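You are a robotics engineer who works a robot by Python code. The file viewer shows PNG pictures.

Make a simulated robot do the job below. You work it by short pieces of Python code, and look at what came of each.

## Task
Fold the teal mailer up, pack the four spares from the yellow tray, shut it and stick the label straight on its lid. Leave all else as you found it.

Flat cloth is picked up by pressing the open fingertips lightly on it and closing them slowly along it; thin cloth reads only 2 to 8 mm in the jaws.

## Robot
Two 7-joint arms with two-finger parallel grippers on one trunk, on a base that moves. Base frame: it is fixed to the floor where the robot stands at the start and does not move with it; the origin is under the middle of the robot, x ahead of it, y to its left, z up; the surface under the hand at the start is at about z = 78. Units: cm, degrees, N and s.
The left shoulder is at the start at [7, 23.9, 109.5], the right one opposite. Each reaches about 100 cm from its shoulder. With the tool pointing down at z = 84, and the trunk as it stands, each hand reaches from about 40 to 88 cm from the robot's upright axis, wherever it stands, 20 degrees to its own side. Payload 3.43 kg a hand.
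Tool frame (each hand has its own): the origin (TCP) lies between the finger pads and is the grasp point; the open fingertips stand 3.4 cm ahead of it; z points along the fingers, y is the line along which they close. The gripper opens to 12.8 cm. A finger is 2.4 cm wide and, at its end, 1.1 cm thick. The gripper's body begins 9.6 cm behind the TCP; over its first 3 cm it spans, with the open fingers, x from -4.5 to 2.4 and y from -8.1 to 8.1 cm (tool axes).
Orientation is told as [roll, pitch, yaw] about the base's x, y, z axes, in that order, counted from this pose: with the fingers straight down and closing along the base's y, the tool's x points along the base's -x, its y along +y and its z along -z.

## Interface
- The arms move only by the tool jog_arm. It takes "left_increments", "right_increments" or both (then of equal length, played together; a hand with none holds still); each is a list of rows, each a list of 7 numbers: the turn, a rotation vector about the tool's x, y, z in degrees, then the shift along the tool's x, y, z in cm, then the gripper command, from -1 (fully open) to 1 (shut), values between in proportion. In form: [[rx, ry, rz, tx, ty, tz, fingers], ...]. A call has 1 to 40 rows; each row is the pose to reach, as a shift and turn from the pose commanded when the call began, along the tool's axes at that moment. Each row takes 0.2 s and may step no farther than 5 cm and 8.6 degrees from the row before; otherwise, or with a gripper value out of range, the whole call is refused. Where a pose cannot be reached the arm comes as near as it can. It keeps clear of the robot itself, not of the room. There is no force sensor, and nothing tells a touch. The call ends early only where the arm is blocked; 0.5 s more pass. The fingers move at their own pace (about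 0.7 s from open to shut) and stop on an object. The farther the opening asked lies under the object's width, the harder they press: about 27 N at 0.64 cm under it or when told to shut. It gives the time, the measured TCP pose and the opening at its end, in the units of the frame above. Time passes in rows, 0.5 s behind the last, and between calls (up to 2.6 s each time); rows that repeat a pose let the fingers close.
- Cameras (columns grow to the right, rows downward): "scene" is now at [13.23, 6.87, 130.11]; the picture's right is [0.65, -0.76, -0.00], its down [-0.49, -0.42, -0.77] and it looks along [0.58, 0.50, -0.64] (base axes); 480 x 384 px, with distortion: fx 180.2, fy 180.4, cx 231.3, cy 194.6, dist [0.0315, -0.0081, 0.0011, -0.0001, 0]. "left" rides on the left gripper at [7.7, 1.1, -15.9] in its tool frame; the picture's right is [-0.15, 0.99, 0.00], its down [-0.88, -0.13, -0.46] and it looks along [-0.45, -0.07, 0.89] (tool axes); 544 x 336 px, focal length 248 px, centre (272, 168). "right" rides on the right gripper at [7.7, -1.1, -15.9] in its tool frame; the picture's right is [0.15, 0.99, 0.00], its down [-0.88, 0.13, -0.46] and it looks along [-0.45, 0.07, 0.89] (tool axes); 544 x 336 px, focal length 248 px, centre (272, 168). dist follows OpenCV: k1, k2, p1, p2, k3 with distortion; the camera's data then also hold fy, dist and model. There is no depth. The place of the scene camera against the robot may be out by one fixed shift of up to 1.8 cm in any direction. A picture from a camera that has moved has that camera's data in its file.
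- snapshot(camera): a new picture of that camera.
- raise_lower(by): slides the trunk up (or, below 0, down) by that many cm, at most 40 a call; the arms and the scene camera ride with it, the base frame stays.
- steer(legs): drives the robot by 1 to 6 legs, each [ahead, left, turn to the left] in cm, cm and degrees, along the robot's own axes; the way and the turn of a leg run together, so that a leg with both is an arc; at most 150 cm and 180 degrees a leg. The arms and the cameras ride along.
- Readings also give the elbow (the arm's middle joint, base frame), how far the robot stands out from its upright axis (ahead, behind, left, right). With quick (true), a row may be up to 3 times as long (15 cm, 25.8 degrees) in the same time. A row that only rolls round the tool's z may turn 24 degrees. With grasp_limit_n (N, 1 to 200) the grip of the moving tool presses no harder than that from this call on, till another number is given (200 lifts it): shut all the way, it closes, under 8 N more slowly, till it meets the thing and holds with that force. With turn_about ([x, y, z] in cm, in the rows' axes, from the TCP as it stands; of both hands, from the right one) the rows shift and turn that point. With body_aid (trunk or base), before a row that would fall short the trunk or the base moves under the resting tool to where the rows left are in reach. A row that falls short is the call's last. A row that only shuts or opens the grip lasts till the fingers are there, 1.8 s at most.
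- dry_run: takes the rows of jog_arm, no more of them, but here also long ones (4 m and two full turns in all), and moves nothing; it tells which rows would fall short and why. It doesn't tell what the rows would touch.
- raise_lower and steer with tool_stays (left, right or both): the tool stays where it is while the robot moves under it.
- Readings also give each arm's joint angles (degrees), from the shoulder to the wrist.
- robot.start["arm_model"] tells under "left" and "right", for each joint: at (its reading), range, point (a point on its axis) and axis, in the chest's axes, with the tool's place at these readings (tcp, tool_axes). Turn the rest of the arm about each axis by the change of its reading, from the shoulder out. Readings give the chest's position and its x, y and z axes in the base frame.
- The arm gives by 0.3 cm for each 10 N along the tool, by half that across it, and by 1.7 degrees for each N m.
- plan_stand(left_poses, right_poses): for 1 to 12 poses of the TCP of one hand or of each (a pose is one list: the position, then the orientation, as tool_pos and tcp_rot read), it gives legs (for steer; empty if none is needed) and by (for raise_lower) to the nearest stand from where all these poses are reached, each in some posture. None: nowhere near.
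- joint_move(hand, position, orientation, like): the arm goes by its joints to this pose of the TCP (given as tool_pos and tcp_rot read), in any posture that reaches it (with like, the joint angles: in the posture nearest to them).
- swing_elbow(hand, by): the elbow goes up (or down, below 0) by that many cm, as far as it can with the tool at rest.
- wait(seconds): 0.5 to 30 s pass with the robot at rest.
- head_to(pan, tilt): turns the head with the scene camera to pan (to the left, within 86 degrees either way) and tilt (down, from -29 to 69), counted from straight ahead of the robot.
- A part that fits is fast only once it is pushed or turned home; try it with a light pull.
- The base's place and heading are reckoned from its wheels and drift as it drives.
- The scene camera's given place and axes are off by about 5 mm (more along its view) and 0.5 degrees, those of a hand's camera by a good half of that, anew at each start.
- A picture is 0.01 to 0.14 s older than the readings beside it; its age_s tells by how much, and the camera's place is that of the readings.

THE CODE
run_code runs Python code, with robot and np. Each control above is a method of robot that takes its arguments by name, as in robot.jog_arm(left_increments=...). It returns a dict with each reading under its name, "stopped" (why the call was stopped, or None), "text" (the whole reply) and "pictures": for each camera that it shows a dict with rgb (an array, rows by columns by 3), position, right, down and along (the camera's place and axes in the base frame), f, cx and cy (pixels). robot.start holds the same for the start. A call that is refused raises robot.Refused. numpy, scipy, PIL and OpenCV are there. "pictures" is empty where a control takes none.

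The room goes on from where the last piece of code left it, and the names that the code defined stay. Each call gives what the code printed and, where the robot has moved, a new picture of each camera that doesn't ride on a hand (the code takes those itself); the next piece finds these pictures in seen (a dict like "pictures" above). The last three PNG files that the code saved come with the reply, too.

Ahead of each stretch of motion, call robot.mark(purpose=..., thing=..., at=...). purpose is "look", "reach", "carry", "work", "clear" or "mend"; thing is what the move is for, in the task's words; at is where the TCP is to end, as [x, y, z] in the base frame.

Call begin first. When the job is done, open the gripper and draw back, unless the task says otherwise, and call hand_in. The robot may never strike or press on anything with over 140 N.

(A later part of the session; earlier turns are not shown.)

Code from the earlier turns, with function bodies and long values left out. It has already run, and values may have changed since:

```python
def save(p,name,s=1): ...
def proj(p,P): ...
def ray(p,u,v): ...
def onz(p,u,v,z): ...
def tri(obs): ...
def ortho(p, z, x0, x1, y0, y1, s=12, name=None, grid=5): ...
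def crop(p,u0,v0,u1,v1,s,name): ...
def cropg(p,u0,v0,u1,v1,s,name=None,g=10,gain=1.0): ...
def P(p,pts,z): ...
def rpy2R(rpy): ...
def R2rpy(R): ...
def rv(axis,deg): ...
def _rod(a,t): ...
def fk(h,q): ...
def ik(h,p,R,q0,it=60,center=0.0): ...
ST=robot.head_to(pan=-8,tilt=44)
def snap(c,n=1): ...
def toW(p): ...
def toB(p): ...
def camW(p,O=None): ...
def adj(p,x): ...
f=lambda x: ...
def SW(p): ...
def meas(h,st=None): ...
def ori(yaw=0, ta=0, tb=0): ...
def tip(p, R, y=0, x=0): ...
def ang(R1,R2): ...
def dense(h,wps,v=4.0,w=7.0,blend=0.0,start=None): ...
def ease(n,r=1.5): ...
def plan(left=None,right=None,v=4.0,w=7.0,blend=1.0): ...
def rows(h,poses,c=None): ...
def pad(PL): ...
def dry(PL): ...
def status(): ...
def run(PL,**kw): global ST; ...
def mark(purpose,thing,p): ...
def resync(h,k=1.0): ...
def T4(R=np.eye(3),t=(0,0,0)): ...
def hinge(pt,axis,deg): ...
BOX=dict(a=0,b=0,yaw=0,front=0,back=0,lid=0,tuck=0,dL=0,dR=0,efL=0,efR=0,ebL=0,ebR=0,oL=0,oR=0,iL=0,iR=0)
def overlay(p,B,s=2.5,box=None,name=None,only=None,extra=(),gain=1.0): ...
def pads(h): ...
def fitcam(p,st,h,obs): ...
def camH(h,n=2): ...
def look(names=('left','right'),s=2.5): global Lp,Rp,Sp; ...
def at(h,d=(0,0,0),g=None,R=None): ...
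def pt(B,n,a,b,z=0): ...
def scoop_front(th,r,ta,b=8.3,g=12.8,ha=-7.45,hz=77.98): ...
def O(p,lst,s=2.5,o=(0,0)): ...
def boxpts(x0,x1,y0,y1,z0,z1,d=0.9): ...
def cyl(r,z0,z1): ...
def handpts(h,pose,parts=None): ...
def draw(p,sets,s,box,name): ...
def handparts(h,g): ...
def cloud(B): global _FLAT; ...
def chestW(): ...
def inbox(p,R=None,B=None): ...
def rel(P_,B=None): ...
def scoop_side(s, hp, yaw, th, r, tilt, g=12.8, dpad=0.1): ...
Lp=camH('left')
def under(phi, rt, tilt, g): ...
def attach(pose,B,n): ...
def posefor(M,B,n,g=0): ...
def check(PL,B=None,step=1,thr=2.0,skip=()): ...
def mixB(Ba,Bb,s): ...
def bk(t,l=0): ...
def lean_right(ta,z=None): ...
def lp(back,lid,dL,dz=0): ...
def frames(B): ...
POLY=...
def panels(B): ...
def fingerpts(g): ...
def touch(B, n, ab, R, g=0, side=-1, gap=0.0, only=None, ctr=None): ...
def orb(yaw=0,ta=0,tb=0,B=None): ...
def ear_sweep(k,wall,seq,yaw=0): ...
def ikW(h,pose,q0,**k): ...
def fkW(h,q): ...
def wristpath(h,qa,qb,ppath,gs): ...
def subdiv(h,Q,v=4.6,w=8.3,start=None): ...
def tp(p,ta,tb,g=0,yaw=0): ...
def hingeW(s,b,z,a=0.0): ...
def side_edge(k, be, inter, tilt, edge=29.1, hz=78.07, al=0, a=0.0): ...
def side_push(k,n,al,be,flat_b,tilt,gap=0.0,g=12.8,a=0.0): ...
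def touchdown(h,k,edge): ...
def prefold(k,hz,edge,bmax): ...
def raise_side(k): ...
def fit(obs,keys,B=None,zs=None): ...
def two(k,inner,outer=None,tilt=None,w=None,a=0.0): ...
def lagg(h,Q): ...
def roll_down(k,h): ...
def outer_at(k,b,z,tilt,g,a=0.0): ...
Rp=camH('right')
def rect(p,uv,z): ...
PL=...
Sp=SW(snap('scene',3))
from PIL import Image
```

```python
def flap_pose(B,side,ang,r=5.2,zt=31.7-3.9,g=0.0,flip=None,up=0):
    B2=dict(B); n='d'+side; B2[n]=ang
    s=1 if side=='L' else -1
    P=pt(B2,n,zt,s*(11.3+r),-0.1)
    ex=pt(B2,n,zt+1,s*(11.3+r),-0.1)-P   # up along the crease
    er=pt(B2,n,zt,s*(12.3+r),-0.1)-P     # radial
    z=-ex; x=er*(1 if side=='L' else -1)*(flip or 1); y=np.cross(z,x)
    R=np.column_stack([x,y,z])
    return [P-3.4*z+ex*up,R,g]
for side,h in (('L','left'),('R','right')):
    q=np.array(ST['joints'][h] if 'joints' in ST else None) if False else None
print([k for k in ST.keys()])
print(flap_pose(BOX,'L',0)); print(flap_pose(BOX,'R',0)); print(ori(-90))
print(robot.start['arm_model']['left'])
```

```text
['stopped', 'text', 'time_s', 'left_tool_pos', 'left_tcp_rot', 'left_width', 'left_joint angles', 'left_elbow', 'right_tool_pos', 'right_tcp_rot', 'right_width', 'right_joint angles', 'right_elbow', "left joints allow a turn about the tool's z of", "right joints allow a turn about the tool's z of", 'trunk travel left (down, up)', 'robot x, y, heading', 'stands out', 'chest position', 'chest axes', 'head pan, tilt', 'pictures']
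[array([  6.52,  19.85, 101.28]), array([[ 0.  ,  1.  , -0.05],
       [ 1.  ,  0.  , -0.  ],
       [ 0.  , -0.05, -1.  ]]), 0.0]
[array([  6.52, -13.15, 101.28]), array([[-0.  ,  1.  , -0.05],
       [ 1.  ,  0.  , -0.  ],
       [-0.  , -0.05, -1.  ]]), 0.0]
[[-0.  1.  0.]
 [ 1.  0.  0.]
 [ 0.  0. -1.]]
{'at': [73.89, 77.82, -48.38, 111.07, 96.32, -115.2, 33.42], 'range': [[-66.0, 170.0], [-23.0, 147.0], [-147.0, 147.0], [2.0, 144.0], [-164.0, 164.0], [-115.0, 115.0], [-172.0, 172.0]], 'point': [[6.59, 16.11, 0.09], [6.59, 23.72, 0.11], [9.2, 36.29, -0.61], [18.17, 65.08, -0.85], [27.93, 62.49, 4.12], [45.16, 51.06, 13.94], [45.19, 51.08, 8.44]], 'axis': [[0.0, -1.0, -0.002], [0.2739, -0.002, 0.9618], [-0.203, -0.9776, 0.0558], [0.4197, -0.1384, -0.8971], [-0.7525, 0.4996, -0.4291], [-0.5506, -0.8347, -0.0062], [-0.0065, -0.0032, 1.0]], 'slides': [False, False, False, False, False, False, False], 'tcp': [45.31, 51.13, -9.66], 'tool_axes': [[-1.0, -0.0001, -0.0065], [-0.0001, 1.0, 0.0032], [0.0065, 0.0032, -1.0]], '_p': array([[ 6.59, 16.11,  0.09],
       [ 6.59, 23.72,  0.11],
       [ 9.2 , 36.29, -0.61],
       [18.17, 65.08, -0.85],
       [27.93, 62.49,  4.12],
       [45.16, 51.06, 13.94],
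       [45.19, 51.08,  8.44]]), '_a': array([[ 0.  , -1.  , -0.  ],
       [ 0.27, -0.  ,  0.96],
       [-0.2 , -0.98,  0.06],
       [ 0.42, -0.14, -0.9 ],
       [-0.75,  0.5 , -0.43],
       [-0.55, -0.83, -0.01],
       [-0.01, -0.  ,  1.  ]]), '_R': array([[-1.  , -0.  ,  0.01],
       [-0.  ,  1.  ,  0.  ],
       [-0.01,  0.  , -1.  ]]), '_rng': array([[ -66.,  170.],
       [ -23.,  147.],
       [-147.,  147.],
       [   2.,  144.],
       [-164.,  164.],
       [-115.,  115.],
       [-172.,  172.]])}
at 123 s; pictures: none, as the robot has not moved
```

```python
print(ST['trunk travel left (down, up)'])
for side,h in (('L','left'),('R','right')):
  for dz in (0,-10):
    q=np.array(ST[h+'_joint angles'],float)
    print(h,dz)
    for ang,up in ((0,5),(0,0),(45,0),(90,0),(120,0),(147,0)):
        P=flap_pose(BOX,side,ang,up=up); P[0]=P[0]+[0,0,dz]
        r=ikW(h,P,q); 
        print(ang,up,r if not isinstance(r,tuple) else [np.round(x,1) for x in r])
        q=r[0] if isinstance(r,tuple) else r
```

```text
[-58.7, 35.3]
left 0
0 5 [array([ 117.2,   34.2, -103.6,   89.2,  114.7,  -94.3,  -37.3]), np.float64(0.0), np.float64(20.7), array([[ 6.6, 16.1,  0.1],
       [ 6.6, 23.7,  0.1],
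       [16. , 30.9,  5. ],
       [40. , 45.1, 16.6],
       [48.8, 38.4, 18.4],
       [62.6, 20.2, 19.4],
       [62.4, 20.2, 13.9]])]
0 0 [array([ 113.9,   35.4, -105.1,   93.1,  111.7,  -89.9,  -35.5]), np.float64(0.0), np.float64(25.1), array([[ 6.6, 16.1,  0.1],
       [ 6.6, 23.7,  0.1],
       [16.2, 31.2,  4.4],
       [40.5, 45.9, 14.4],
       [49.2, 38.9, 15.1],
       [62.4, 20.2, 14.4],
       [62.1, 20.2,  8.9]])]
45 0 [array([ 119. ,   35.6, -110.3,  100.6,  115.2,  -85.1,   14. ]), np.float64(0.0), np.float64(29.9), array([[ 6.6, 16.1,  0.1],
       [ 6.6, 23.7,  0.1],
       [15.7, 31.2,  5.2],
       [39.1, 46.1, 17.1],
       [47.2, 38.3, 17.1],
       [58.7, 18.7, 14.6],
       [58.4, 18.7,  9.1]])]
90 0 [array([ 123.7,   30.8, -115.9,  102.8,  119.5,  -79.2,   61.5]), np.float64(0.0), np.float64(31.1), array([[ 6.6, 16.1,  0.1],
       [ 6.6, 23.7,  0.1],
       [15.8, 30.3,  6.3],
       [39.2, 43.1, 20.3],
       [46.8, 34.8, 19.5],
       [57.1, 15. , 14.7],
       [56.9, 15. ,  9.2]])]
120 0 [array([ 126. ,   25.9, -120.1,  100.4,  123.2,  -75.4,   90.4]), np.float64(0.0), np.float64(26.9), array([[ 6.6, 16.1,  0.1],
       [ 6.6, 23.7,  0.1],
       [15.9, 29.3,  7. ],
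       [39.6, 39.9, 22.3],
       [47.3, 31.7, 21. ],
       [57.8, 12.4, 14.6],
       [57.5, 12.4,  9.2]])]
147 0 [array([ 127.5,   21.4, -124.3,   96.2,  127.2,  -72.6,  114. ]), np.float64(0.0), np.float64(22.7), array([[ 6.6, 16.1,  0.1],
       [ 6.6, 23.7,  0.1],
       [16.1, 28.4,  7.4],
       [40. , 36.8, 23.7],
       [48. , 29. , 22. ],
       [59.5, 10.6, 14.6],
       [59.2, 10.6,  9.1]])]
left -10
0 5 [array([ 111.1,   35.5, -108.4,   94.9,  109.2,  -84.7,  -35.1]), np.float64(0.0), np.float64(30.3), array([[ 6.6, 16.1,  0.1],
       [ 6.6, 23.7,  0.1],
       [16.3, 31.2,  3.9],
       [41.1, 46. , 12.5],
       [49.8, 38.9, 12.2],
       [62.7, 20.2,  9.4],
       [62.4, 20.2,  3.9]])]
0 0 [array([ 107.4,   35.8, -110.2,   96.7,  105.7,  -80.5,  -33.7]), np.float64(0.0), np.float64(34.5), array([[ 6.6, 16.1,  0.1],
       [ 6.6, 23.7,  0.1],
       [16.5, 31.2,  3.3],
       [41.7, 46.3, 10.2],
       [50.2, 39. ,  8.8],
       [62.4, 20.2,  4.4],
       [62.2, 20.2, -1.1]])]
45 0 [array([ 111.5,   35.9, -114.3,  104.3,  107.2,  -76.5,   16.8]), np.float64(0.0), np.float64(32.7), array([[ 6.6, 16.1,  0.1],
       [ 6.6, 23.7,  0.1],
       [16.3, 31.2,  4. ],
       [41. , 46.4, 12.4],
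       [48.6, 38.4, 10.5],
       [58.7, 18.7,  4.6],
       [58.5, 18.7, -0.9]])]
90 0 [array([ 114.8,   31.1, -118.2,  106.5,  110. ,  -71.8,   65.9]), np.float64(0.0), np.float64(28.8), array([[ 6.6, 16.1,  0.1],
       [ 6.6, 23.7,  0.1],
       [16.6, 30.4,  4.8],
       [41.8, 43.4, 14.9],
       [48.8, 34.9, 12.2],
       [57.2, 15. ,  4.7],
       [56.9, 15. , -0.8]])]
120 0 [array([ 116.4,   26.5, -120.9,  104.1,  112.9,  -68.9,   95.7]), np.float64(0.0), np.float64(26.1), array([[ 6.6, 16.1,  0.1],
       [ 6.6, 23.7,  0.1],
       [16.9, 29.4,  5.3],
       [42.7, 40.3, 16.4],
       [49.6, 31.9, 13.3],
       [57.9, 12.4,  4.6],
       [57.6, 12.4, -0.8]])]
147 0 [array([ 117.4,   22.4, -123.8,   99.9,  116.3,  -66.6,  120.1]), np.float64(0.0), np.float64(23.2), array([[ 6.6, 16.1,  0.1],
       [ 6.6, 23.7,  0.1],
       [17.1, 28.6,  5.6],
       [43.4, 37.5, 17.4],
       [50.6, 29.4, 14.1],
       [59.5, 10.6,  4.6],
       [59.2, 10.6, -0.9]])]
right 0
0 5 [array([107.8,  26.7, -88.1,  87.4, -71.8, 101.9, -26.8]), np.float64(0.0), np.float64(13.1), array([[  6.6, -16.6,   0. ],
       [  6.6, -24.2,   0. ],
       [ 17.5, -29.9,   3.5],
       [ 44.3, -40.5,  12.3],
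       [ 52. , -32.8,  15.2],
       [ 62.4, -12.8,  19.4],
       [ 62.1, -12.8,  13.9]])]
0 0 [array([104.1,  28. , -89.7,  91.3, -74.7,  98. , -25.2]), np.float64(0.0), np.float64(17.0), array([[  6.6, -16.6,   0. ],
       [  6.6, -24.2,   0. ],
       [ 17.6, -30.2,   2.8],
       [ 44.7, -41.4,   9.7],
       [ 52.2, -33.3,  11.7],
       [ 62.2, -12.8,  14.4],
       [ 61.9, -12.8,   8.9]])]
45 0 [array([107.7,  28.4, -93.3,  98.2, -71.1,  94. ,  25.3]), np.float64(0.0), np.float64(21.0), array([[  6.6, -16.6,   0. ],
       [  6.6, -24.2,   0. ],
       [ 17.3, -30.3,   3.5],
       [ 44. , -41.7,  11.9],
       [ 50.6, -32.7,  13.4],
       [ 58.5, -11.3,  14.6],
       [ 58.2, -11.3,   9.1]])]
90 0 [array([111.6,  24.4, -97.9,  99.1, -67.7,  89.1,  73.3]), np.float64(0.0), np.float64(25.9), array([[  6.6, -16.6,   0. ],
       [  6.6, -24.2,   0. ],
       [ 17.5, -29.5,   4.3],
       [ 44.2, -38.9,  14.5],
       [ 50.3, -29.5,  15.3],
       [ 57. ,  -7.6,  14.7],
       [ 56.7,  -7.6,   9.2]])]
120 0 [array([ 113.8,   20.4, -101.6,   95.9,  -65.3,   86.1,  102.4]), np.float64(0.0), np.float64(28.9), array([[  6.6, -16.6,   0. ],
       [  6.6, -24.2,   0. ],
       [ 17.6, -28.7,   4.9],
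       [ 44.6, -36.1,  16.2],
       [ 50.7, -26.7,  16.5],
       [ 57.7,  -5. ,  14.6],
       [ 57.4,  -5. ,   9.2]])]
147 0 [array([ 115.4,   16.9, -105.3,   91.1,  -62.9,   83.9,  126.4]), np.float64(0.0), np.float64(31.1), array([[  6.6, -16.6,   0. ],
       [  6.6, -24.2,   0. ],
       [ 17.7, -27.9,   5.3],
       [ 44.7, -33.6,  17.3],
       [ 51.4, -24.5,  17.4],
       [ 59.4,  -3.3,  14.6],
       [ 59.1,  -3.3,   9.1]])]
right -10
0 5 [array([ 99.1,  28.6, -89.7,  93. , -79.1,  95.6, -24.6]), np.float64(0.0), np.float64(19.4), array([[  6.6, -16.6,   0. ],
       [  6.6, -24.2,   0. ],
       [ 17.7, -30.3,   1.8],
       [ 45.3, -41.8,   6.3],
       [ 52.7, -33.5,   7.7],
       [ 62.4, -12.8,   9.4],
       [ 62.2, -12.8,   3.9]])]
0 0 [array([ 95.3,  29.1, -91.5,  94.9, -82.6,  92. , -23.8]), np.float64(0.0), np.float64(23.0), array([[  6.6, -16.6,   0. ],
       [  6.6, -24.2,   0. ],
       [ 17.8, -30.4,   1.1],
       [ 45.4, -42.2,   3.6],
       [ 52.8, -33.7,   4.1],
       [ 62.2, -12.8,   4.4],
       [ 61.9, -12.8,  -1.1]])]
45 0 [array([ 97.1,  29.4, -93.3, 101.9, -81.1,  89.9,  27.6]), np.float64(0.0), np.float64(25.1), array([[  6.6, -16.6,   0. ],
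       [  6.6, -24.2,   0. ],
       [ 17.7, -30.5,   1.4],
       [ 45.2, -42.4,   4.8],
       [ 51.6, -33.1,   5. ],
       [ 58.5, -11.3,   4.6],
       [ 58.3, -11.3,  -0.9]])]
90 0 [array([ 99. ,  25.4, -95.5, 102.8, -79.5,  87.4,  77. ]), np.float64(0.0), np.float64(27.6), array([[  6.6, -16.6,   0. ],
       [  6.6, -24.2,   0. ],
       [ 18.1, -29.7,   1.9],
       [ 46.2, -39.6,   6.1],
       [ 51.8, -29.9,   6. ],
       [ 57. ,  -7.6,   4.7],
       [ 56.8,  -7.6,  -0.8]])]
120 0 [array([100.1,  21.7, -97.2,  99.6, -78.4,  85.8, 107.1]), np.float64(0.0), np.float64(29.2), array([[  6.6, -16.6,   0. ],
       [  6.6, -24.2,   0. ],
       [ 18.3, -28.9,   2.1],
       [ 47. , -37. ,   6.9],
       [ 52.6, -27.2,   6.6],
       [ 57.7,  -5. ,   4.6],
       [ 57.5,  -5. ,  -0.8]])]
147 0 [array([100.9,  18.6, -99. ,  94.8, -77.2,  84.6, 131.9]), np.float64(0.0), np.float64(30.4), array([[  6.6, -16.6,   0. ],
       [  6.6, -24.2,   0. ],
       [ 18.5, -28.3,   2.4],
       [ 47.5, -34.8,   7.5],
       [ 53.5, -25.2,   7. ],
       [ 59.4,  -3.3,   4.6],
       [ 59.2,  -3.3,  -0.9]])]
at 123 s; pictures: none, as the robot has not moved
```

```python
Lw=flap_pose(BOX,'L',BOX['dL'],up=5.5,g=3.5)
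print(Lw)
PL=plan(left=[([-2.0,17.5,101.5],ori(-15),4.0),(Lw[0],Lw[1],3.5)],
        right=[([-4.5,-19,93.5],ori(-25),6.0),([-4.5,-37.1,87.5],ori(-92),8.0)],v=3.5,w=8.0)
print({h:len(PL[h]) for h in PL})
check(PL,BOX,thr=2.5)
print(dry(PL)['text'][:400])
```

```text
[array([  6.08,  19.8 , 106.81]), array([[-0.14,  0.99, -0.05],
       [ 0.99,  0.14, -0.  ],
       [ 0.01, -0.05, -1.  ]]), 3.5]
Traceback (most recent call last):
  File "code85", line 3, in <module>
    PL=plan(left=[([-2.0,17.5,101.5],ori(-15),4.0),(Lw[0],Lw[1],3.5)],
  File "code11", line 30, in plan
    D={h:dense(h,wp,v,w,blend) for h,wp in (('left',left),('right',right)) if wp}
         ~~~~~^^^^^^^^^^^^^^^^
  File "code11", line 21, in dense
    T.append(T[-1]+max(np.linalg.norm(b[0]-a[0])/(b[3] or v),ang(a[1],b[1])/w,abs(a[2]-b[2])/6,0.05))
                                                             ~~~^^^^^^^^^^^
TypeError: 'int' object is not callable
at 123 s; pictures: none, as the robot has not moved
```

```python
from scipy.spatial.transform import Rotation as _Rt
def ang(A,B): return np.degrees(np.linalg.norm(_Rt.from_matrix(np.asarray(A).T@np.asarray(B)).as_rotvec()))
import types,dis
def gl(fn):
    out=set()
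    def rec(c):
        for i in dis.get_instructions(c):
            if i.opname=='LOAD_GLOBAL': out.add(i.argval)
        for k in c.co_consts:
            if isinstance(k,types.CodeType): rec(k)
    rec(fn.__code__); return out
USED=set()
for _n,_f in list(globals().items()):
    if isinstance(_f,types.FunctionType) and _f.__globals__ is globals(): USED|=gl(_f)
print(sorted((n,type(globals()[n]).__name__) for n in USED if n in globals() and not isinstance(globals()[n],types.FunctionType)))
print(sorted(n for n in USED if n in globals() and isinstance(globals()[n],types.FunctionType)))
PL=plan(left=[([-2.0,17.5,101.5],ori(-15),4.0),(Lw[0],Lw[1],3.5)],
        right=[([-4.5,-19,93.5],ori(-25),6.0),([-4.5,-37.1,87.5],ori(-92),8.0)],v=3.5,w=8.0)
print({h:len(PL[h]) for h in PL})
check(PL,BOX,thr=2.5)
print(dry(PL)['text'][:400])
```

```text
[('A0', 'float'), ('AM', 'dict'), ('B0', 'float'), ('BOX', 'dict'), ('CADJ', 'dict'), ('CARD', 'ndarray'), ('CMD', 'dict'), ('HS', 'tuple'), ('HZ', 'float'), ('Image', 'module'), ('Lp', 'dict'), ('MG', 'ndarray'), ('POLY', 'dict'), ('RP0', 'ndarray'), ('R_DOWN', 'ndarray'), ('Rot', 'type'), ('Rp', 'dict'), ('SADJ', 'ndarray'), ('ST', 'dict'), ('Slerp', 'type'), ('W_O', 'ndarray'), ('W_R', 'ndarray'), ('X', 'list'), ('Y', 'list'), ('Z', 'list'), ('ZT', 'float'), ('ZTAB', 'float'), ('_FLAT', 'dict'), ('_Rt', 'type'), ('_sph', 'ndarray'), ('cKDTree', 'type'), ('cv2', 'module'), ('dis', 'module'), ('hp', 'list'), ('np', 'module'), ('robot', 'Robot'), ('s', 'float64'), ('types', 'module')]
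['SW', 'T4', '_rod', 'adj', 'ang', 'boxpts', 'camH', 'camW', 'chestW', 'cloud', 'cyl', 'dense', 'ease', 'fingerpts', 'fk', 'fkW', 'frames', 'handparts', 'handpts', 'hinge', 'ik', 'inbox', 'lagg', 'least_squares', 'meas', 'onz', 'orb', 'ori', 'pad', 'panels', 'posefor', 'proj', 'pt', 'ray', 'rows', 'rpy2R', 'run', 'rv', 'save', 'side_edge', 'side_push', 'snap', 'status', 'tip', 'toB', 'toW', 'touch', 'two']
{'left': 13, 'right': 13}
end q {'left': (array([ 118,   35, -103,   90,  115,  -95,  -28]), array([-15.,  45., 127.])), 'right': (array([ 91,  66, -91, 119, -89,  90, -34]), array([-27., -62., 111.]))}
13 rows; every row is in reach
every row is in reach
at 123 s; pictures: scene
```

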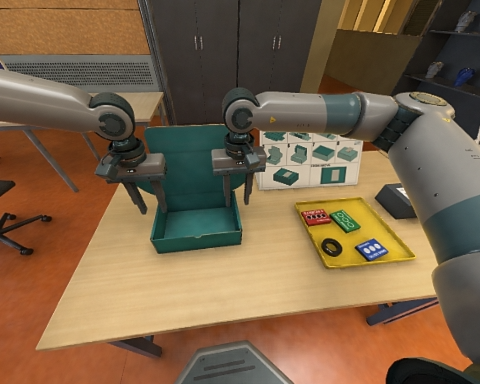

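```python
mark('reach','red packet of inserts (first spare)',[-4.5,-37.1,82])
run(PL); status()
look(['right'])
Sp=SW(snap('scene',3)); cropg(Sp,280,170,450,280,7,'s.png',10)
```

```text
["left joints allow a turn about the tool's z of: [150.0, -220.0]", "right joints allow a turn about the tool's z of: [200.0, -130.0]"]
left p [  6.12  19.84 106.84] err [0.03 0.04 0.03] rot err [ 0.2 -0.   0.1] w 3.48 q [ 117   35 -102   91  114  -95  -27] elb [-15.  46. 128.]
right p [ -4.88 -36.95  87.44] err [-0.38  0.15 -0.06] rot err [-0.1  0.1 -0.4] w 7.97 q [ 90  66 -90 120 -90  90 -33] elb [-27. -62. 111.]
t 127.0 chest z 111.09
left p [  6.12  19.84 106.84] err [0.03 0.04 0.03] rot err [ 0.2 -0.   0.1] w 3.48 q [ 117   35 -102   91  114  -95  -27] elb [-15.  46. 128.]
right p [ -4.88 -36.95  87.44] err [-0.38  0.15 -0.06] rot err [-0.1  0.1 -0.4] w 7.97 q [ 90  66 -90 120 -90  90 -33] elb [-27. -62. 111.]
t 127.0 chest z 111.09
at 127 s; pictures: scene, r.png, s.png
```

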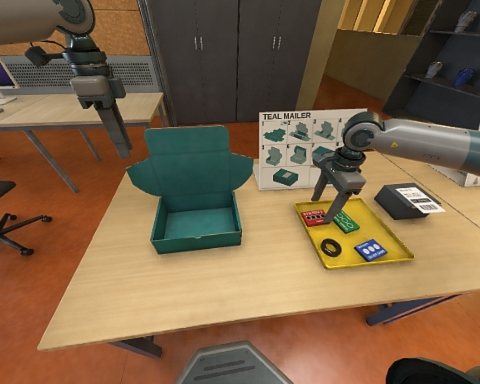

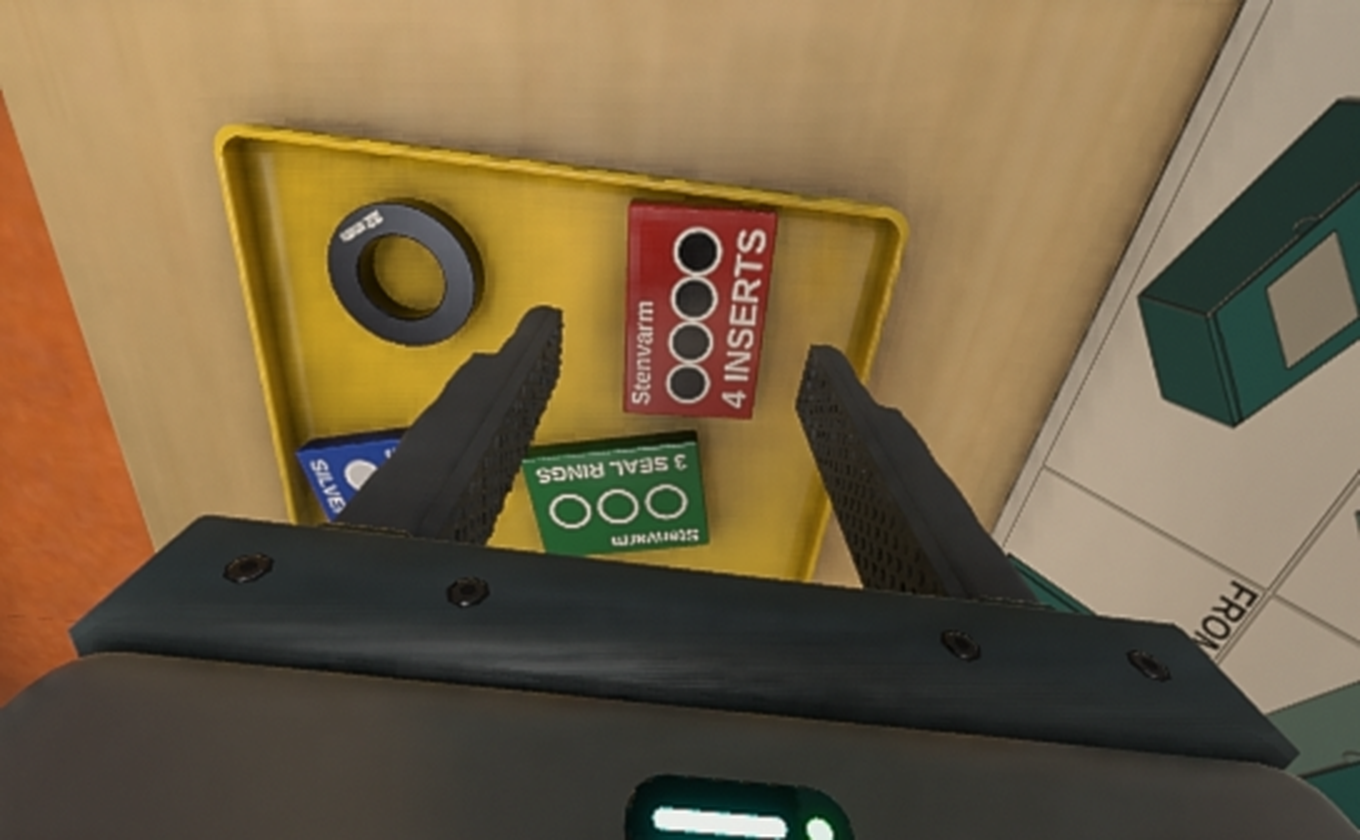

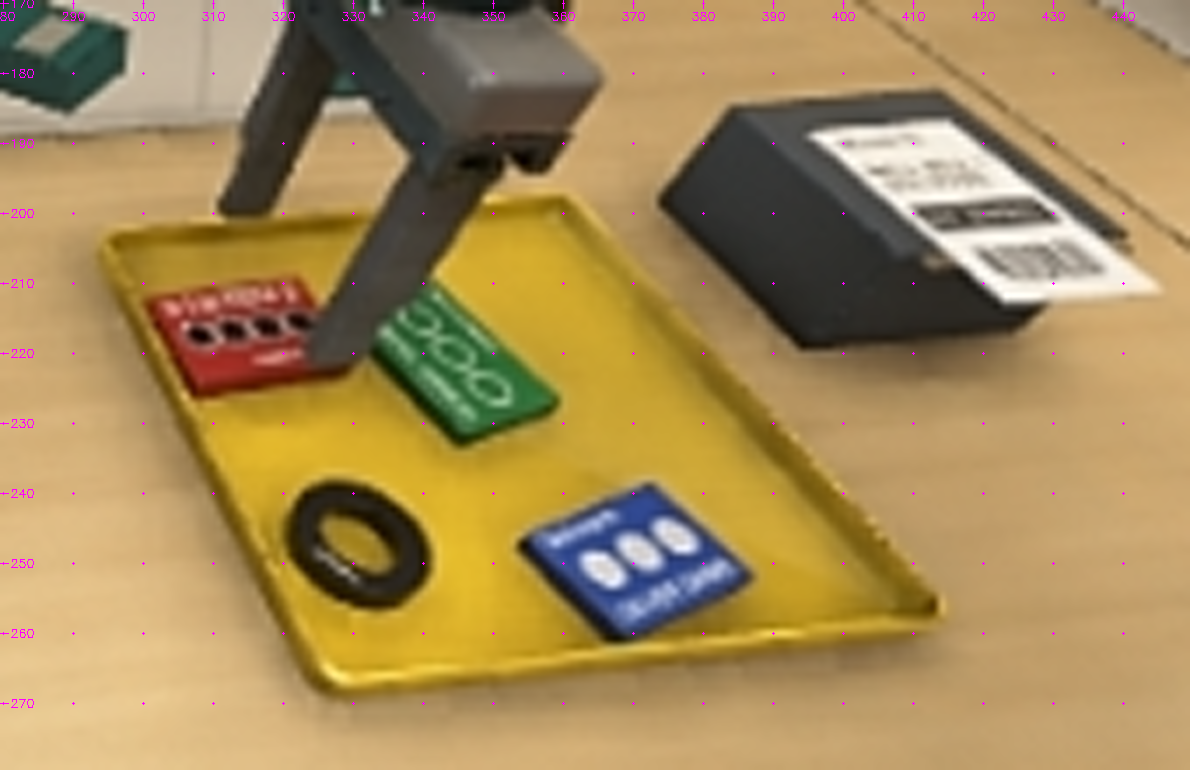

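```python
R2=Rp; S2=Sp
k=2.5
def px(u,v): return (u+0.5)/k-0.5,(v+0.5)/k-0.5
def sx(u,v,s=7,o=(280,170)): return (u+0.5)/s-0.5+o[0],(v+0.5)/s-0.5+o[1]
red=[(629,206),(776,212),(752,418),(624,411)]
for z_ in (79.4,79.7,80.0):
    print(z_,[np.round(onz(R2,*px(*c),z_),2)[:2] for c in red])
print('tri red',tri([(R2,*px(629,206)),(S2,*sx(197,388))]),tri([(R2,*px(776,212)),(S2,*sx(151,293))]),tri([(R2,*px(752,418)),(S2,*sx(299,276))]))
grn=[(523,459),(699,443),(709,543)]
for z_ in (79.4,79.7):
    print(z_,[np.round(onz(R2,*px(*c),z_),2)[:2] for c in grn])
print('tri g',tri([(R2,*px(523,459)),(S2,*sx(463,438))]))
for z_ in (79.4,79.7): print('ring',np.round(onz(R2,*px(401,275),z_),2),[np.round(onz(R2,*px(*c),z_),2)[:2] for c in [(328,270),(474,280),(397,202),(410,347)]])
print('blue',tri([(R2,*px(298,452)),(S2,*sx(616,636))]),np.round(onz(R2,*px(298,452),79.6),2))
print([np.round(onz(S2,*sx(*c),79.6),2)[:2] for c in [(526,535),(650,483),(753,573),(619,638)]])
cropg(R2,110,60,330,230,6,'r.png',10)
```

```text
79.4 [array([ -7.13, -32.9 ]), array([ -1.67, -32.53]), array([ -1.19, -41.16]), array([ -6.76, -41.42])]
79.7 [array([ -7.11, -32.86]), array([ -1.71, -32.49]), array([ -1.24, -41.01]), array([ -6.74, -41.27])]
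80.0 [array([ -7.09, -32.81]), array([ -1.76, -32.45]), array([ -1.3 , -40.86]), array([ -6.73, -41.11])]
tri red (array([ -7.31, -33.2 ,  79.19]), [array([-1.9,  2.7]), array([-1. , -0.2])]) (array([ -2.07, -32.71,  80.38]), [array([-3.3,  3.3]), array([-1.1, -0.4])]) (array([ -1.28, -41.52,  79.32]), [array([-1.4,  2.5]), array([-1.,  0.])])
79.4 [array([-11.14, -44.33]), array([ -3.34, -42.65]), array([ -2.18, -48.13])]
79.7 [array([-11.07, -44.14]), array([ -3.36, -42.48]), array([ -2.23, -47.9 ])]
tri g (array([-11.36, -44.95,  78.6 ]), [array([-0.3,  0.9]), array([-0.3,  0.1])])
ring [-15.8  -36.43  79.4 ] [array([-18.61, -36.54]), array([-12.98, -36.33]), array([-15.69, -33.69]), array([-15.73, -39.43])]
ring [-15.68 -36.34  79.7 ] [array([-18.45, -36.45]), array([-12.88, -36.24]), array([-15.56, -33.63]), array([-15.6, -39.3])]
blue (array([-21.4 , -45.26,  79.06]), [array([ 0.1, -0.1]), array([ 0.1, -0. ])]) [-21.06 -44.93  79.6 ]
[array([-16.92, -44.01]), array([-15.16, -51.14]), array([-19.71, -52.4 ]), array([-21.7 , -44.84])]
at 127 s; pictures: r.png
```

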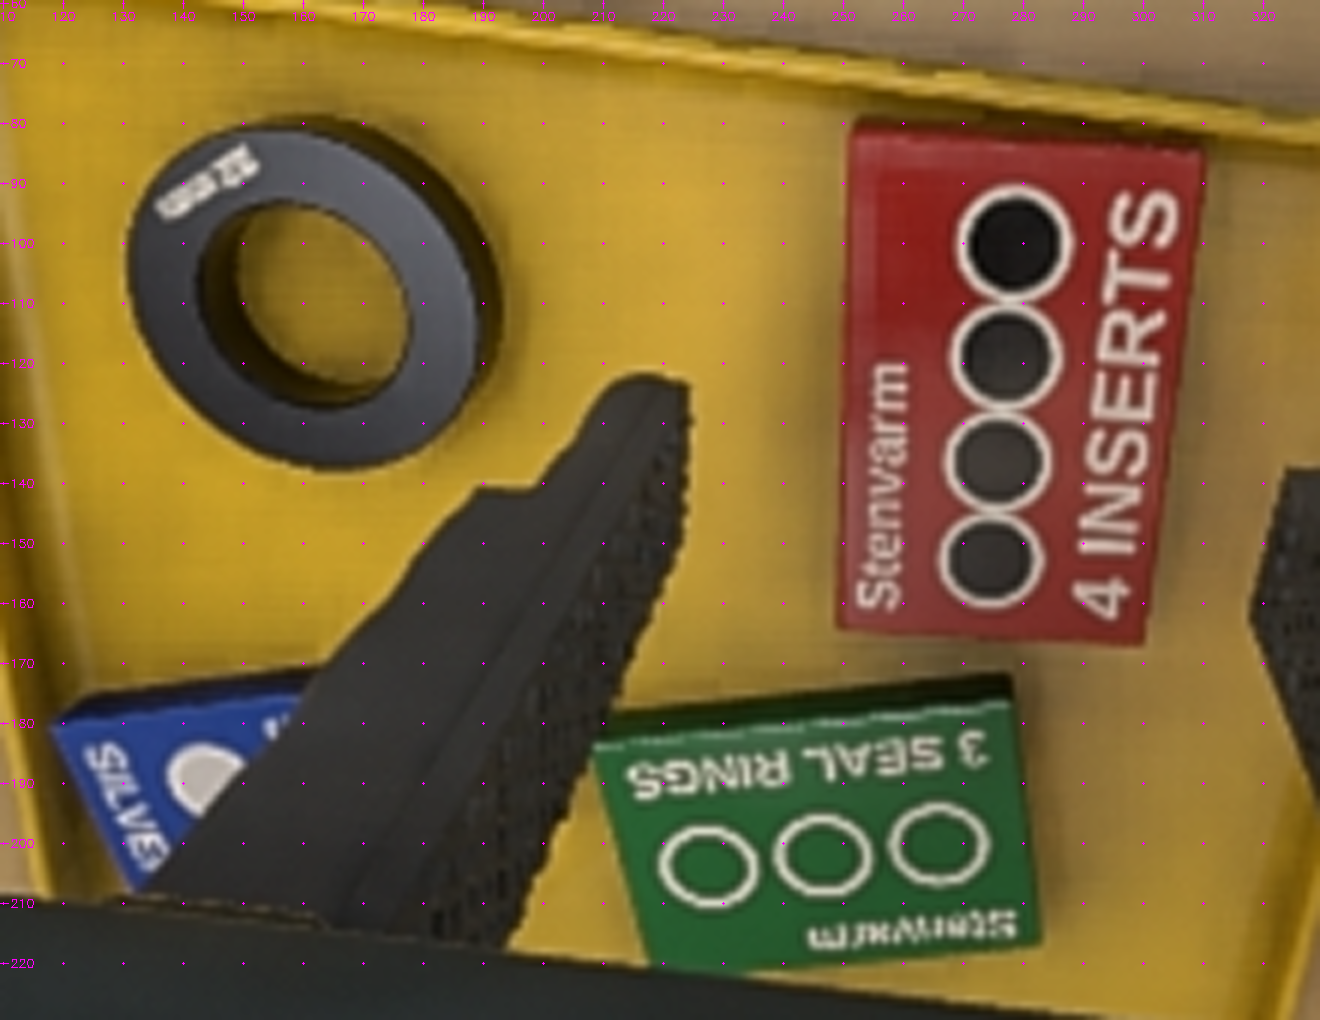

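```python
Pk=np.array([-4.1,-36.95,82.05]); Rk=ori(-87)
mark('reach','red packet of inserts',Pk)
PL=plan(right=[(Pk+[0,0,2.5],Rk,8.0),(Pk,Rk,8.0,2.0)],v=3.0)
PL['right']+= [[Pk,Rk,0.0]]
run(PL,grasp_limit_n=12)
Pd,Rd=inbox([-2.2,4.2,82.05]),orb(-90)
print(Pd)
PL=plan(right=[(Pk+[0,1.0,9.5],Rk,0.0),(Pd+[0,-18,11],Rd,0.0),(Pd+[0,0,9.5],Rd,0.0),(Pd+[0,0,2],Rd,0.0),(Pd,Rd,0.0,1.8)],v=4.3)
print(len(PL['right']))
PC={'right':[[p_,R_,6.8] for p_,R_,g_ in PL['right']]}
check(PC,BOX,thr=2.0)
look(['right'])
```

```text
["right joints allow a turn about the tool's z of: [210.0, -130.0]"]
left p [  6.13  19.8  106.87] err [0.05 0.   0.06] rot err [0.2 0.1 0.1] w 3.48 q [ 117   35 -102   91  115  -95  -27] elb [-15.  46. 128.]
right p [ -4.32 -36.97  82.1 ] err [-0.22 -0.02  0.05] rot err [ 0.1  0.1 -0.2] w 5.48 q [ 84  66 -92 119 -95  85 -39] elb [-27. -62. 109.]
t 129.7 chest z 111.09
[-5.    7.55 82.05]
17
0 r.f+-CARD 0.1; r.f--CARD 0.2
16 r.f+-base 0.5; r.f--base 0.5
end q {'right': (array([ 87,   6, -95, 101, -94,  86,   5]), array([ -5., -26., 108.]))}
at 130 s; pictures: scene, r.png
```

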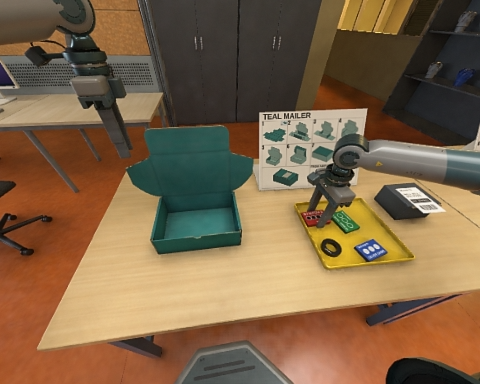

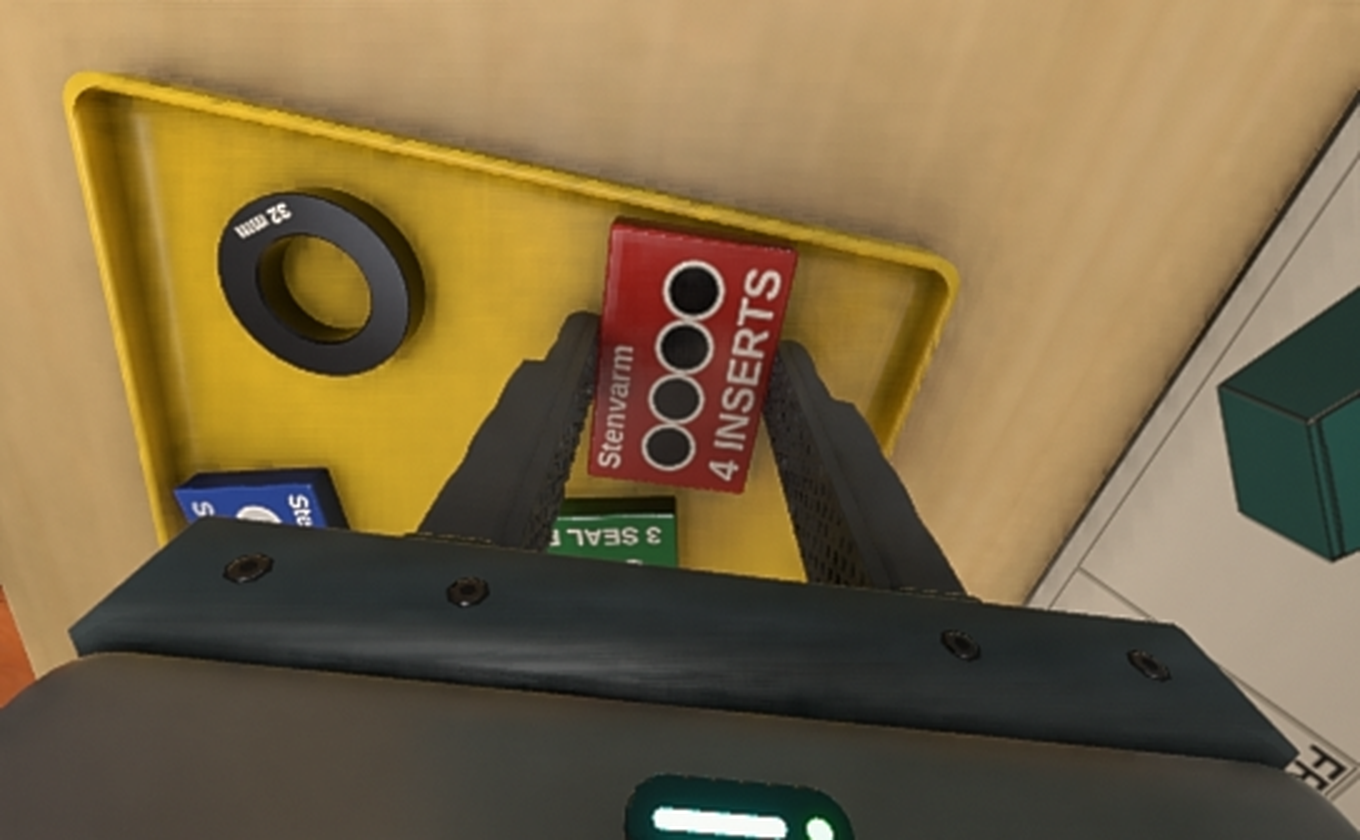

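```python
R3=Rp
print('rim',[np.round(onz(R3,*px(*c),80.0),2)[:2] for c in [(78,100),(110,88),(400,154),(160,480),(930,270)]])
print('ring',tri([(R2,*px(401,275)),(R3,*px(313,289))]), np.round(onz(R3,*px(313,289),79.55),2))
print('blue',[np.round(onz(R3,*px(*c),79.55),2)[:2] for c in [(176,491),(311,486)]],tri([(R2,*px(298,452)),(R3,*px(176,491))]))
Pd,Rd=inbox([-2.2,4.2,82.1]),orb(-90)
mark('carry','red packet into the mailer',Pd)
PL=plan(right=[(Pk+[0,0,3.5],Rk,0.0),(Pk+[0,4.0,9.8],Rk,0.0),(Pd+[0,-18,11],Rd,0.0),(Pd+[0,-1.5,9.5],Rd,0.0),(Pd+[0,0,2],Rd,0.0),(Pd,Rd,0.0,1.8)],v=4.3)
run(PL)
look(['right'])
```

```text
rim [array([-21.22, -32.38]), array([-20.34, -31.93]), array([-13.01, -32.07]), array([-21.22, -44.28]), array([  2.1 , -32.25])]
ring (array([-15.34, -36.14,  80.45]), [array([0.2, 0.3]), array([-0.3, -0.3])]) [-15.81 -36.51  79.55]
blue [array([-21.13, -45.03]), array([-16.38, -43.86])] (array([-20.9 , -44.78,  79.84]), [array([0.1, 0.1]), array([-0.1, -0.1])])
["right joints allow a turn about the tool's z of: [170.0, -170.0]"]
left p [  5.98  19.99 106.78] err [-0.11  0.19 -0.03] rot err [0.1 0.  0.1] w 3.48 q [ 117   35 -102   92  114  -95  -27] elb [-15.  45. 128.]
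right p [-5.31  7.64 82.27] err [-0.31  0.09  0.17] rot err [-0.5 -0.1 -0.3] w 0.01 q [ 87   7 -95 103 -94  86   7] elb [ -5. -26. 109.]
t 134.1 chest z 111.35
at 134 s; pictures: scene, r.png
```

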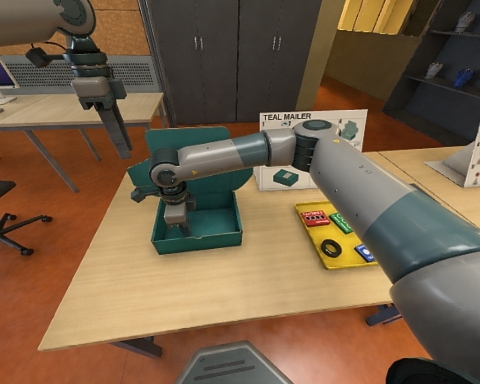

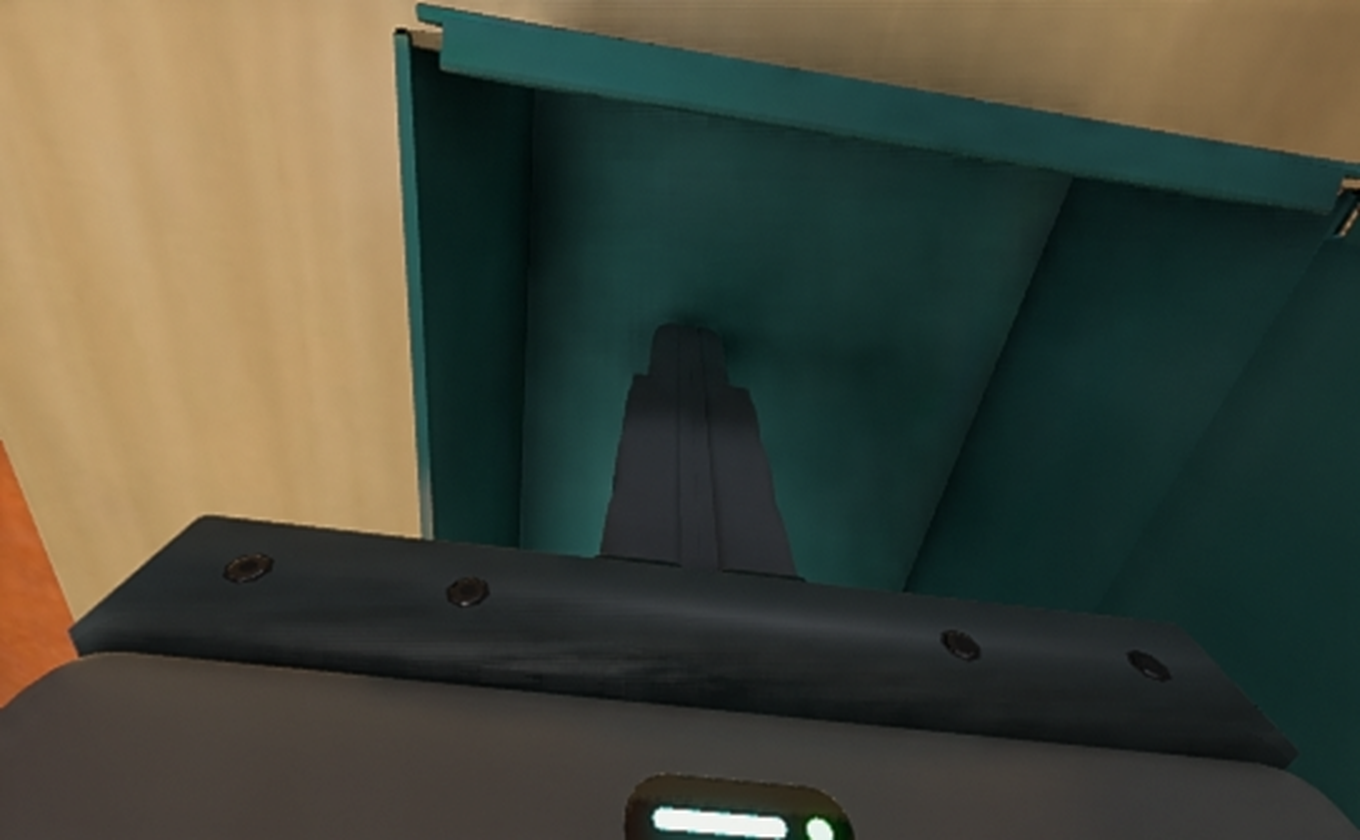

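```python
Sp=SW(snap('scene',3)); cropg(Sp,280,170,450,280,7,'s.png',10)
red3=[(612,225),(797,252),(741,493),(588,472)]
for z_ in (79.0,79.3,79.6):
    c=np.array([onz(R3,*px(*c),z_) for c in red3]); print(z_,c.mean(0).round(2),np.linalg.norm(c[0]-c[1]).round(2),np.linalg.norm(c[3]-c[2]).round(2),np.linalg.norm(c[1]-c[2]).round(2))
for c2,c3 in zip(red,red3): print(tri([(R2,*px(*c2)),(R3,*px(*c3))]))
print(tri([(R2,*px(699,443)),(R3,*px(677,512))]),tri([(R2,*px(697,431)),(R3,*px(675,498))]))
cropg(R3,200,70,350,230,7,'r.png',10,gain=1.6)
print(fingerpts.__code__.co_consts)
```

```text
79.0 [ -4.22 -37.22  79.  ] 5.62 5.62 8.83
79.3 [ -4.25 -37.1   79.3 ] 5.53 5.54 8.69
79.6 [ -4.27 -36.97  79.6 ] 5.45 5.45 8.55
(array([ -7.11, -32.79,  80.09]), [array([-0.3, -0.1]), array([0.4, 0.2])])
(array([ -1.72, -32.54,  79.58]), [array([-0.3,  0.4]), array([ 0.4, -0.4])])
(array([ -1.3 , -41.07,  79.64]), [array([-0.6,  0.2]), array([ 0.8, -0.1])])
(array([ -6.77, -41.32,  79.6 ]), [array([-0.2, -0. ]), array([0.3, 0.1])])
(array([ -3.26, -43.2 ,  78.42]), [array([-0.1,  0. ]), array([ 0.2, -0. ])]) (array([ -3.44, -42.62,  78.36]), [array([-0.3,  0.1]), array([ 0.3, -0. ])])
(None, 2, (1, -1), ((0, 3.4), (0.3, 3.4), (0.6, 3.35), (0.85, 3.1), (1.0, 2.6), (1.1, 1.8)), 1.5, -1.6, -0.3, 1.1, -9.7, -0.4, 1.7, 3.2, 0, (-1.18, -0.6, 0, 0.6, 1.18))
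at 134 s; pictures: s.png, r.png
```

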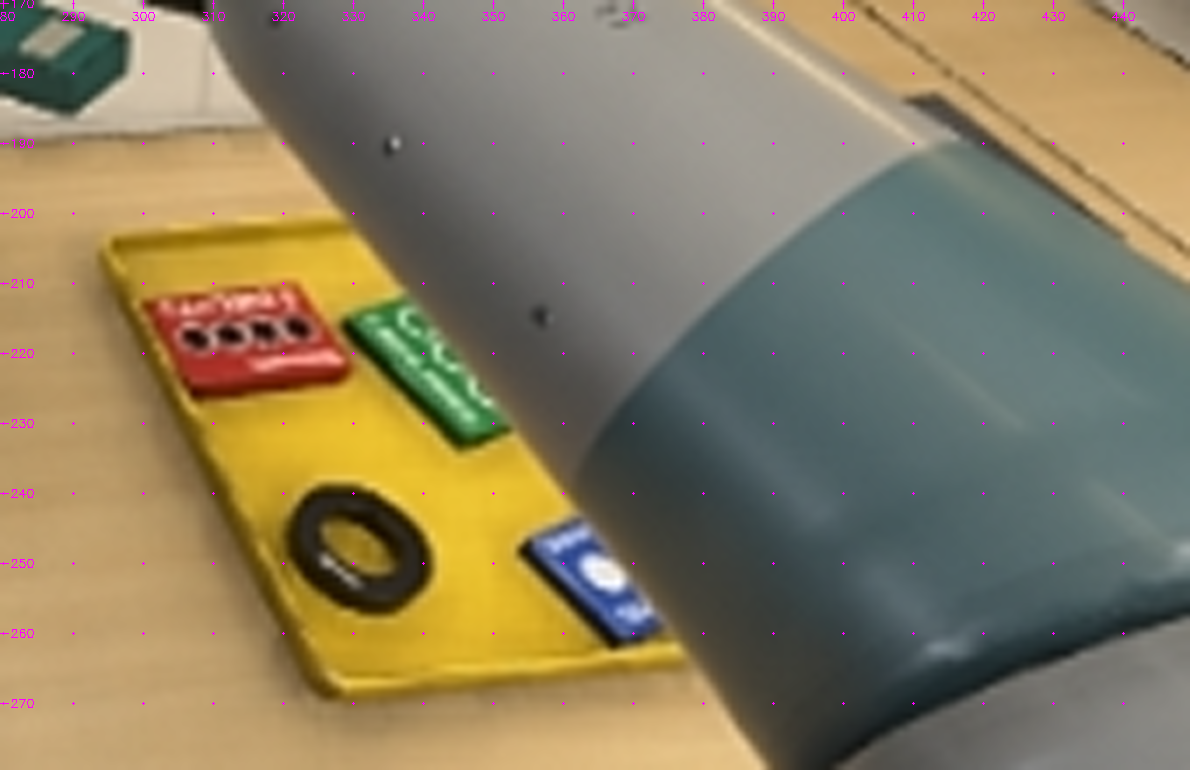

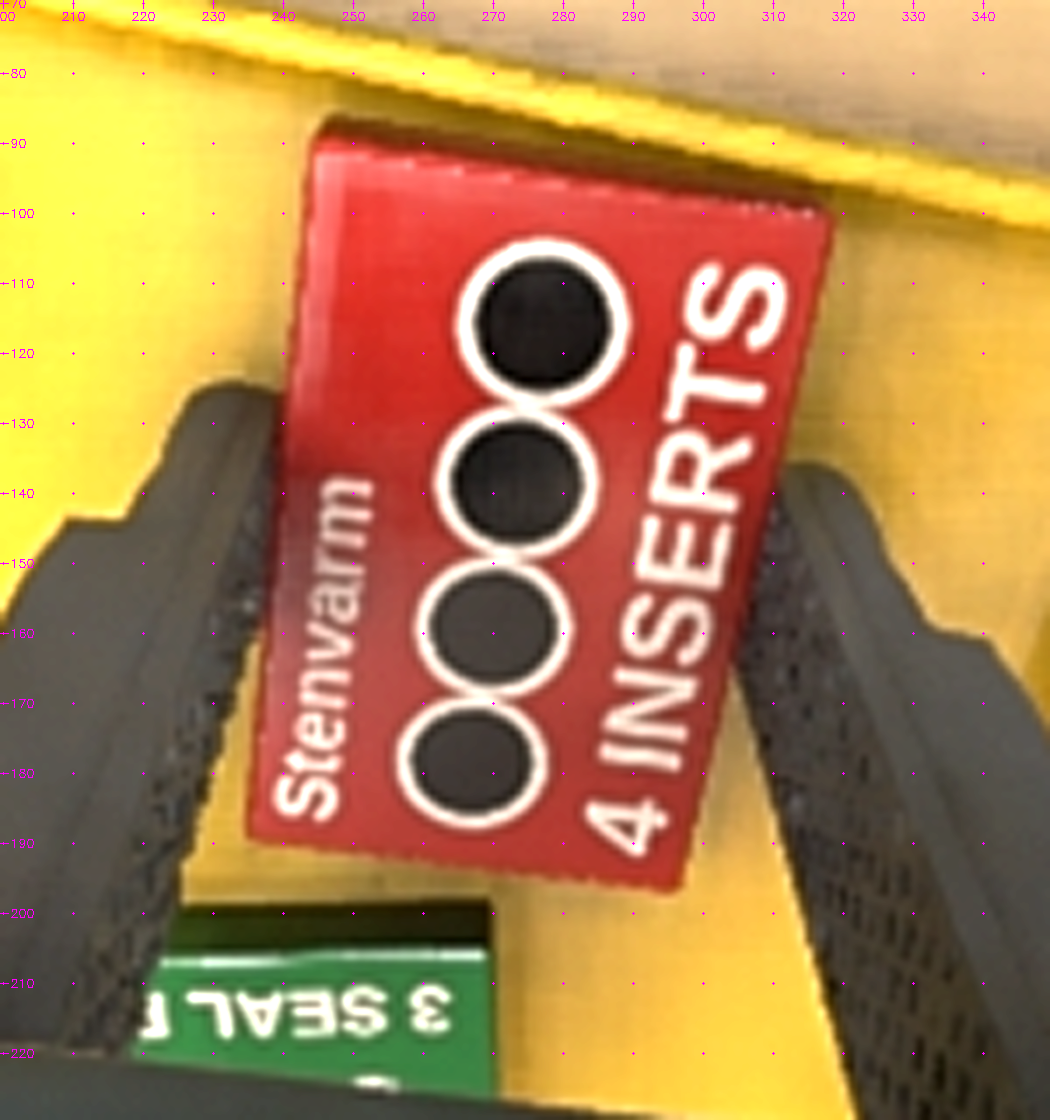

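```python
for p_,R_,g_ in PL['right'][:6]: print(np.round(p_,2),g_)
print([r_[-1] for r_ in rows('right',PL['right'])])
print(ST['text'][:1500])
print([np.round(onz(Sp,*sx(*c),79.55),2)[:2] for c in [(144,302),(298,281),(352,366),(193,391)]])
print([np.round(onz(S2,*sx(*c),79.55),2)[:2] for c in [(148,297),(299,276),(197,388)]])
S3=Sp
a_=cropg(S2,290,195,345,235,16,'a.png',5); b_=cropg(S3,290,195,345,235,16,'b.png',5)
```

```text
[ -4.1  -36.92  84.06] 0.0
[ -4.1  -35.38  87.79] 0.0
[ -4.14 -32.84  90.62] 0.0
[ -4.25 -29.34  91.99] 0.0
[ -4.41 -25.21  92.28] 0.0
[ -4.58 -21.04  92.51] 0.0
[1.0, 1.0, 1.0, 1.0, 1.0, 1.0, 1.0, 1.0, 1.0, 1.0, 1.0, 1.0, 1.0, 1.0, 1.0, 1.0]
time_s: 134.1
left_tool_pos: [66.07, 72.98, 106.78]
left_tcp_rot: [-3.0, 0.5, -69.4]
left_width: 3.48
left_joint angles: [117.3, 34.9, -102.4, 91.7, 114.4, -94.9, -27.1]
left_elbow: [39.94, 93.25, 127.66]
right_tool_pos: [57.74, 58.47, 82.27]
right_tcp_rot: [0.1, -0.5, -77.8]
right_width: 0.01
right_joint angles: [86.9, 6.6, -94.6, 102.8, -94.4, 86.2, 7.1]
right_elbow: [65.31, 25.73, 108.83]
right joints allow a turn about the tool's z of: [170.0, -170.0]
trunk travel left (down, up): [-59.1, 34.9]
robot x, y, heading: [11.26, 39.4, 12.8]
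stands out: [68.8, 29.9, 54.0, 31.7]
chest position: [11.37, 39.77, 111.35]
chest axes: [[0.9747, 0.2236, -0.0045], [-0.2236, 0.9747, -0.001], [0.0042, 0.002, 1.0]]
head pan, tilt: [-8.1, 44.1]
[array([ -1.94, -32.95]), array([ -1.56, -41.55]), array([ -7.12, -41.44]), array([ -7.6 , -33.02])]
[array([ -1.9 , -33.27]), array([ -1.51, -41.69]), array([ -7.68, -33.27])]
at 134 s; pictures: a.png, b.png
```

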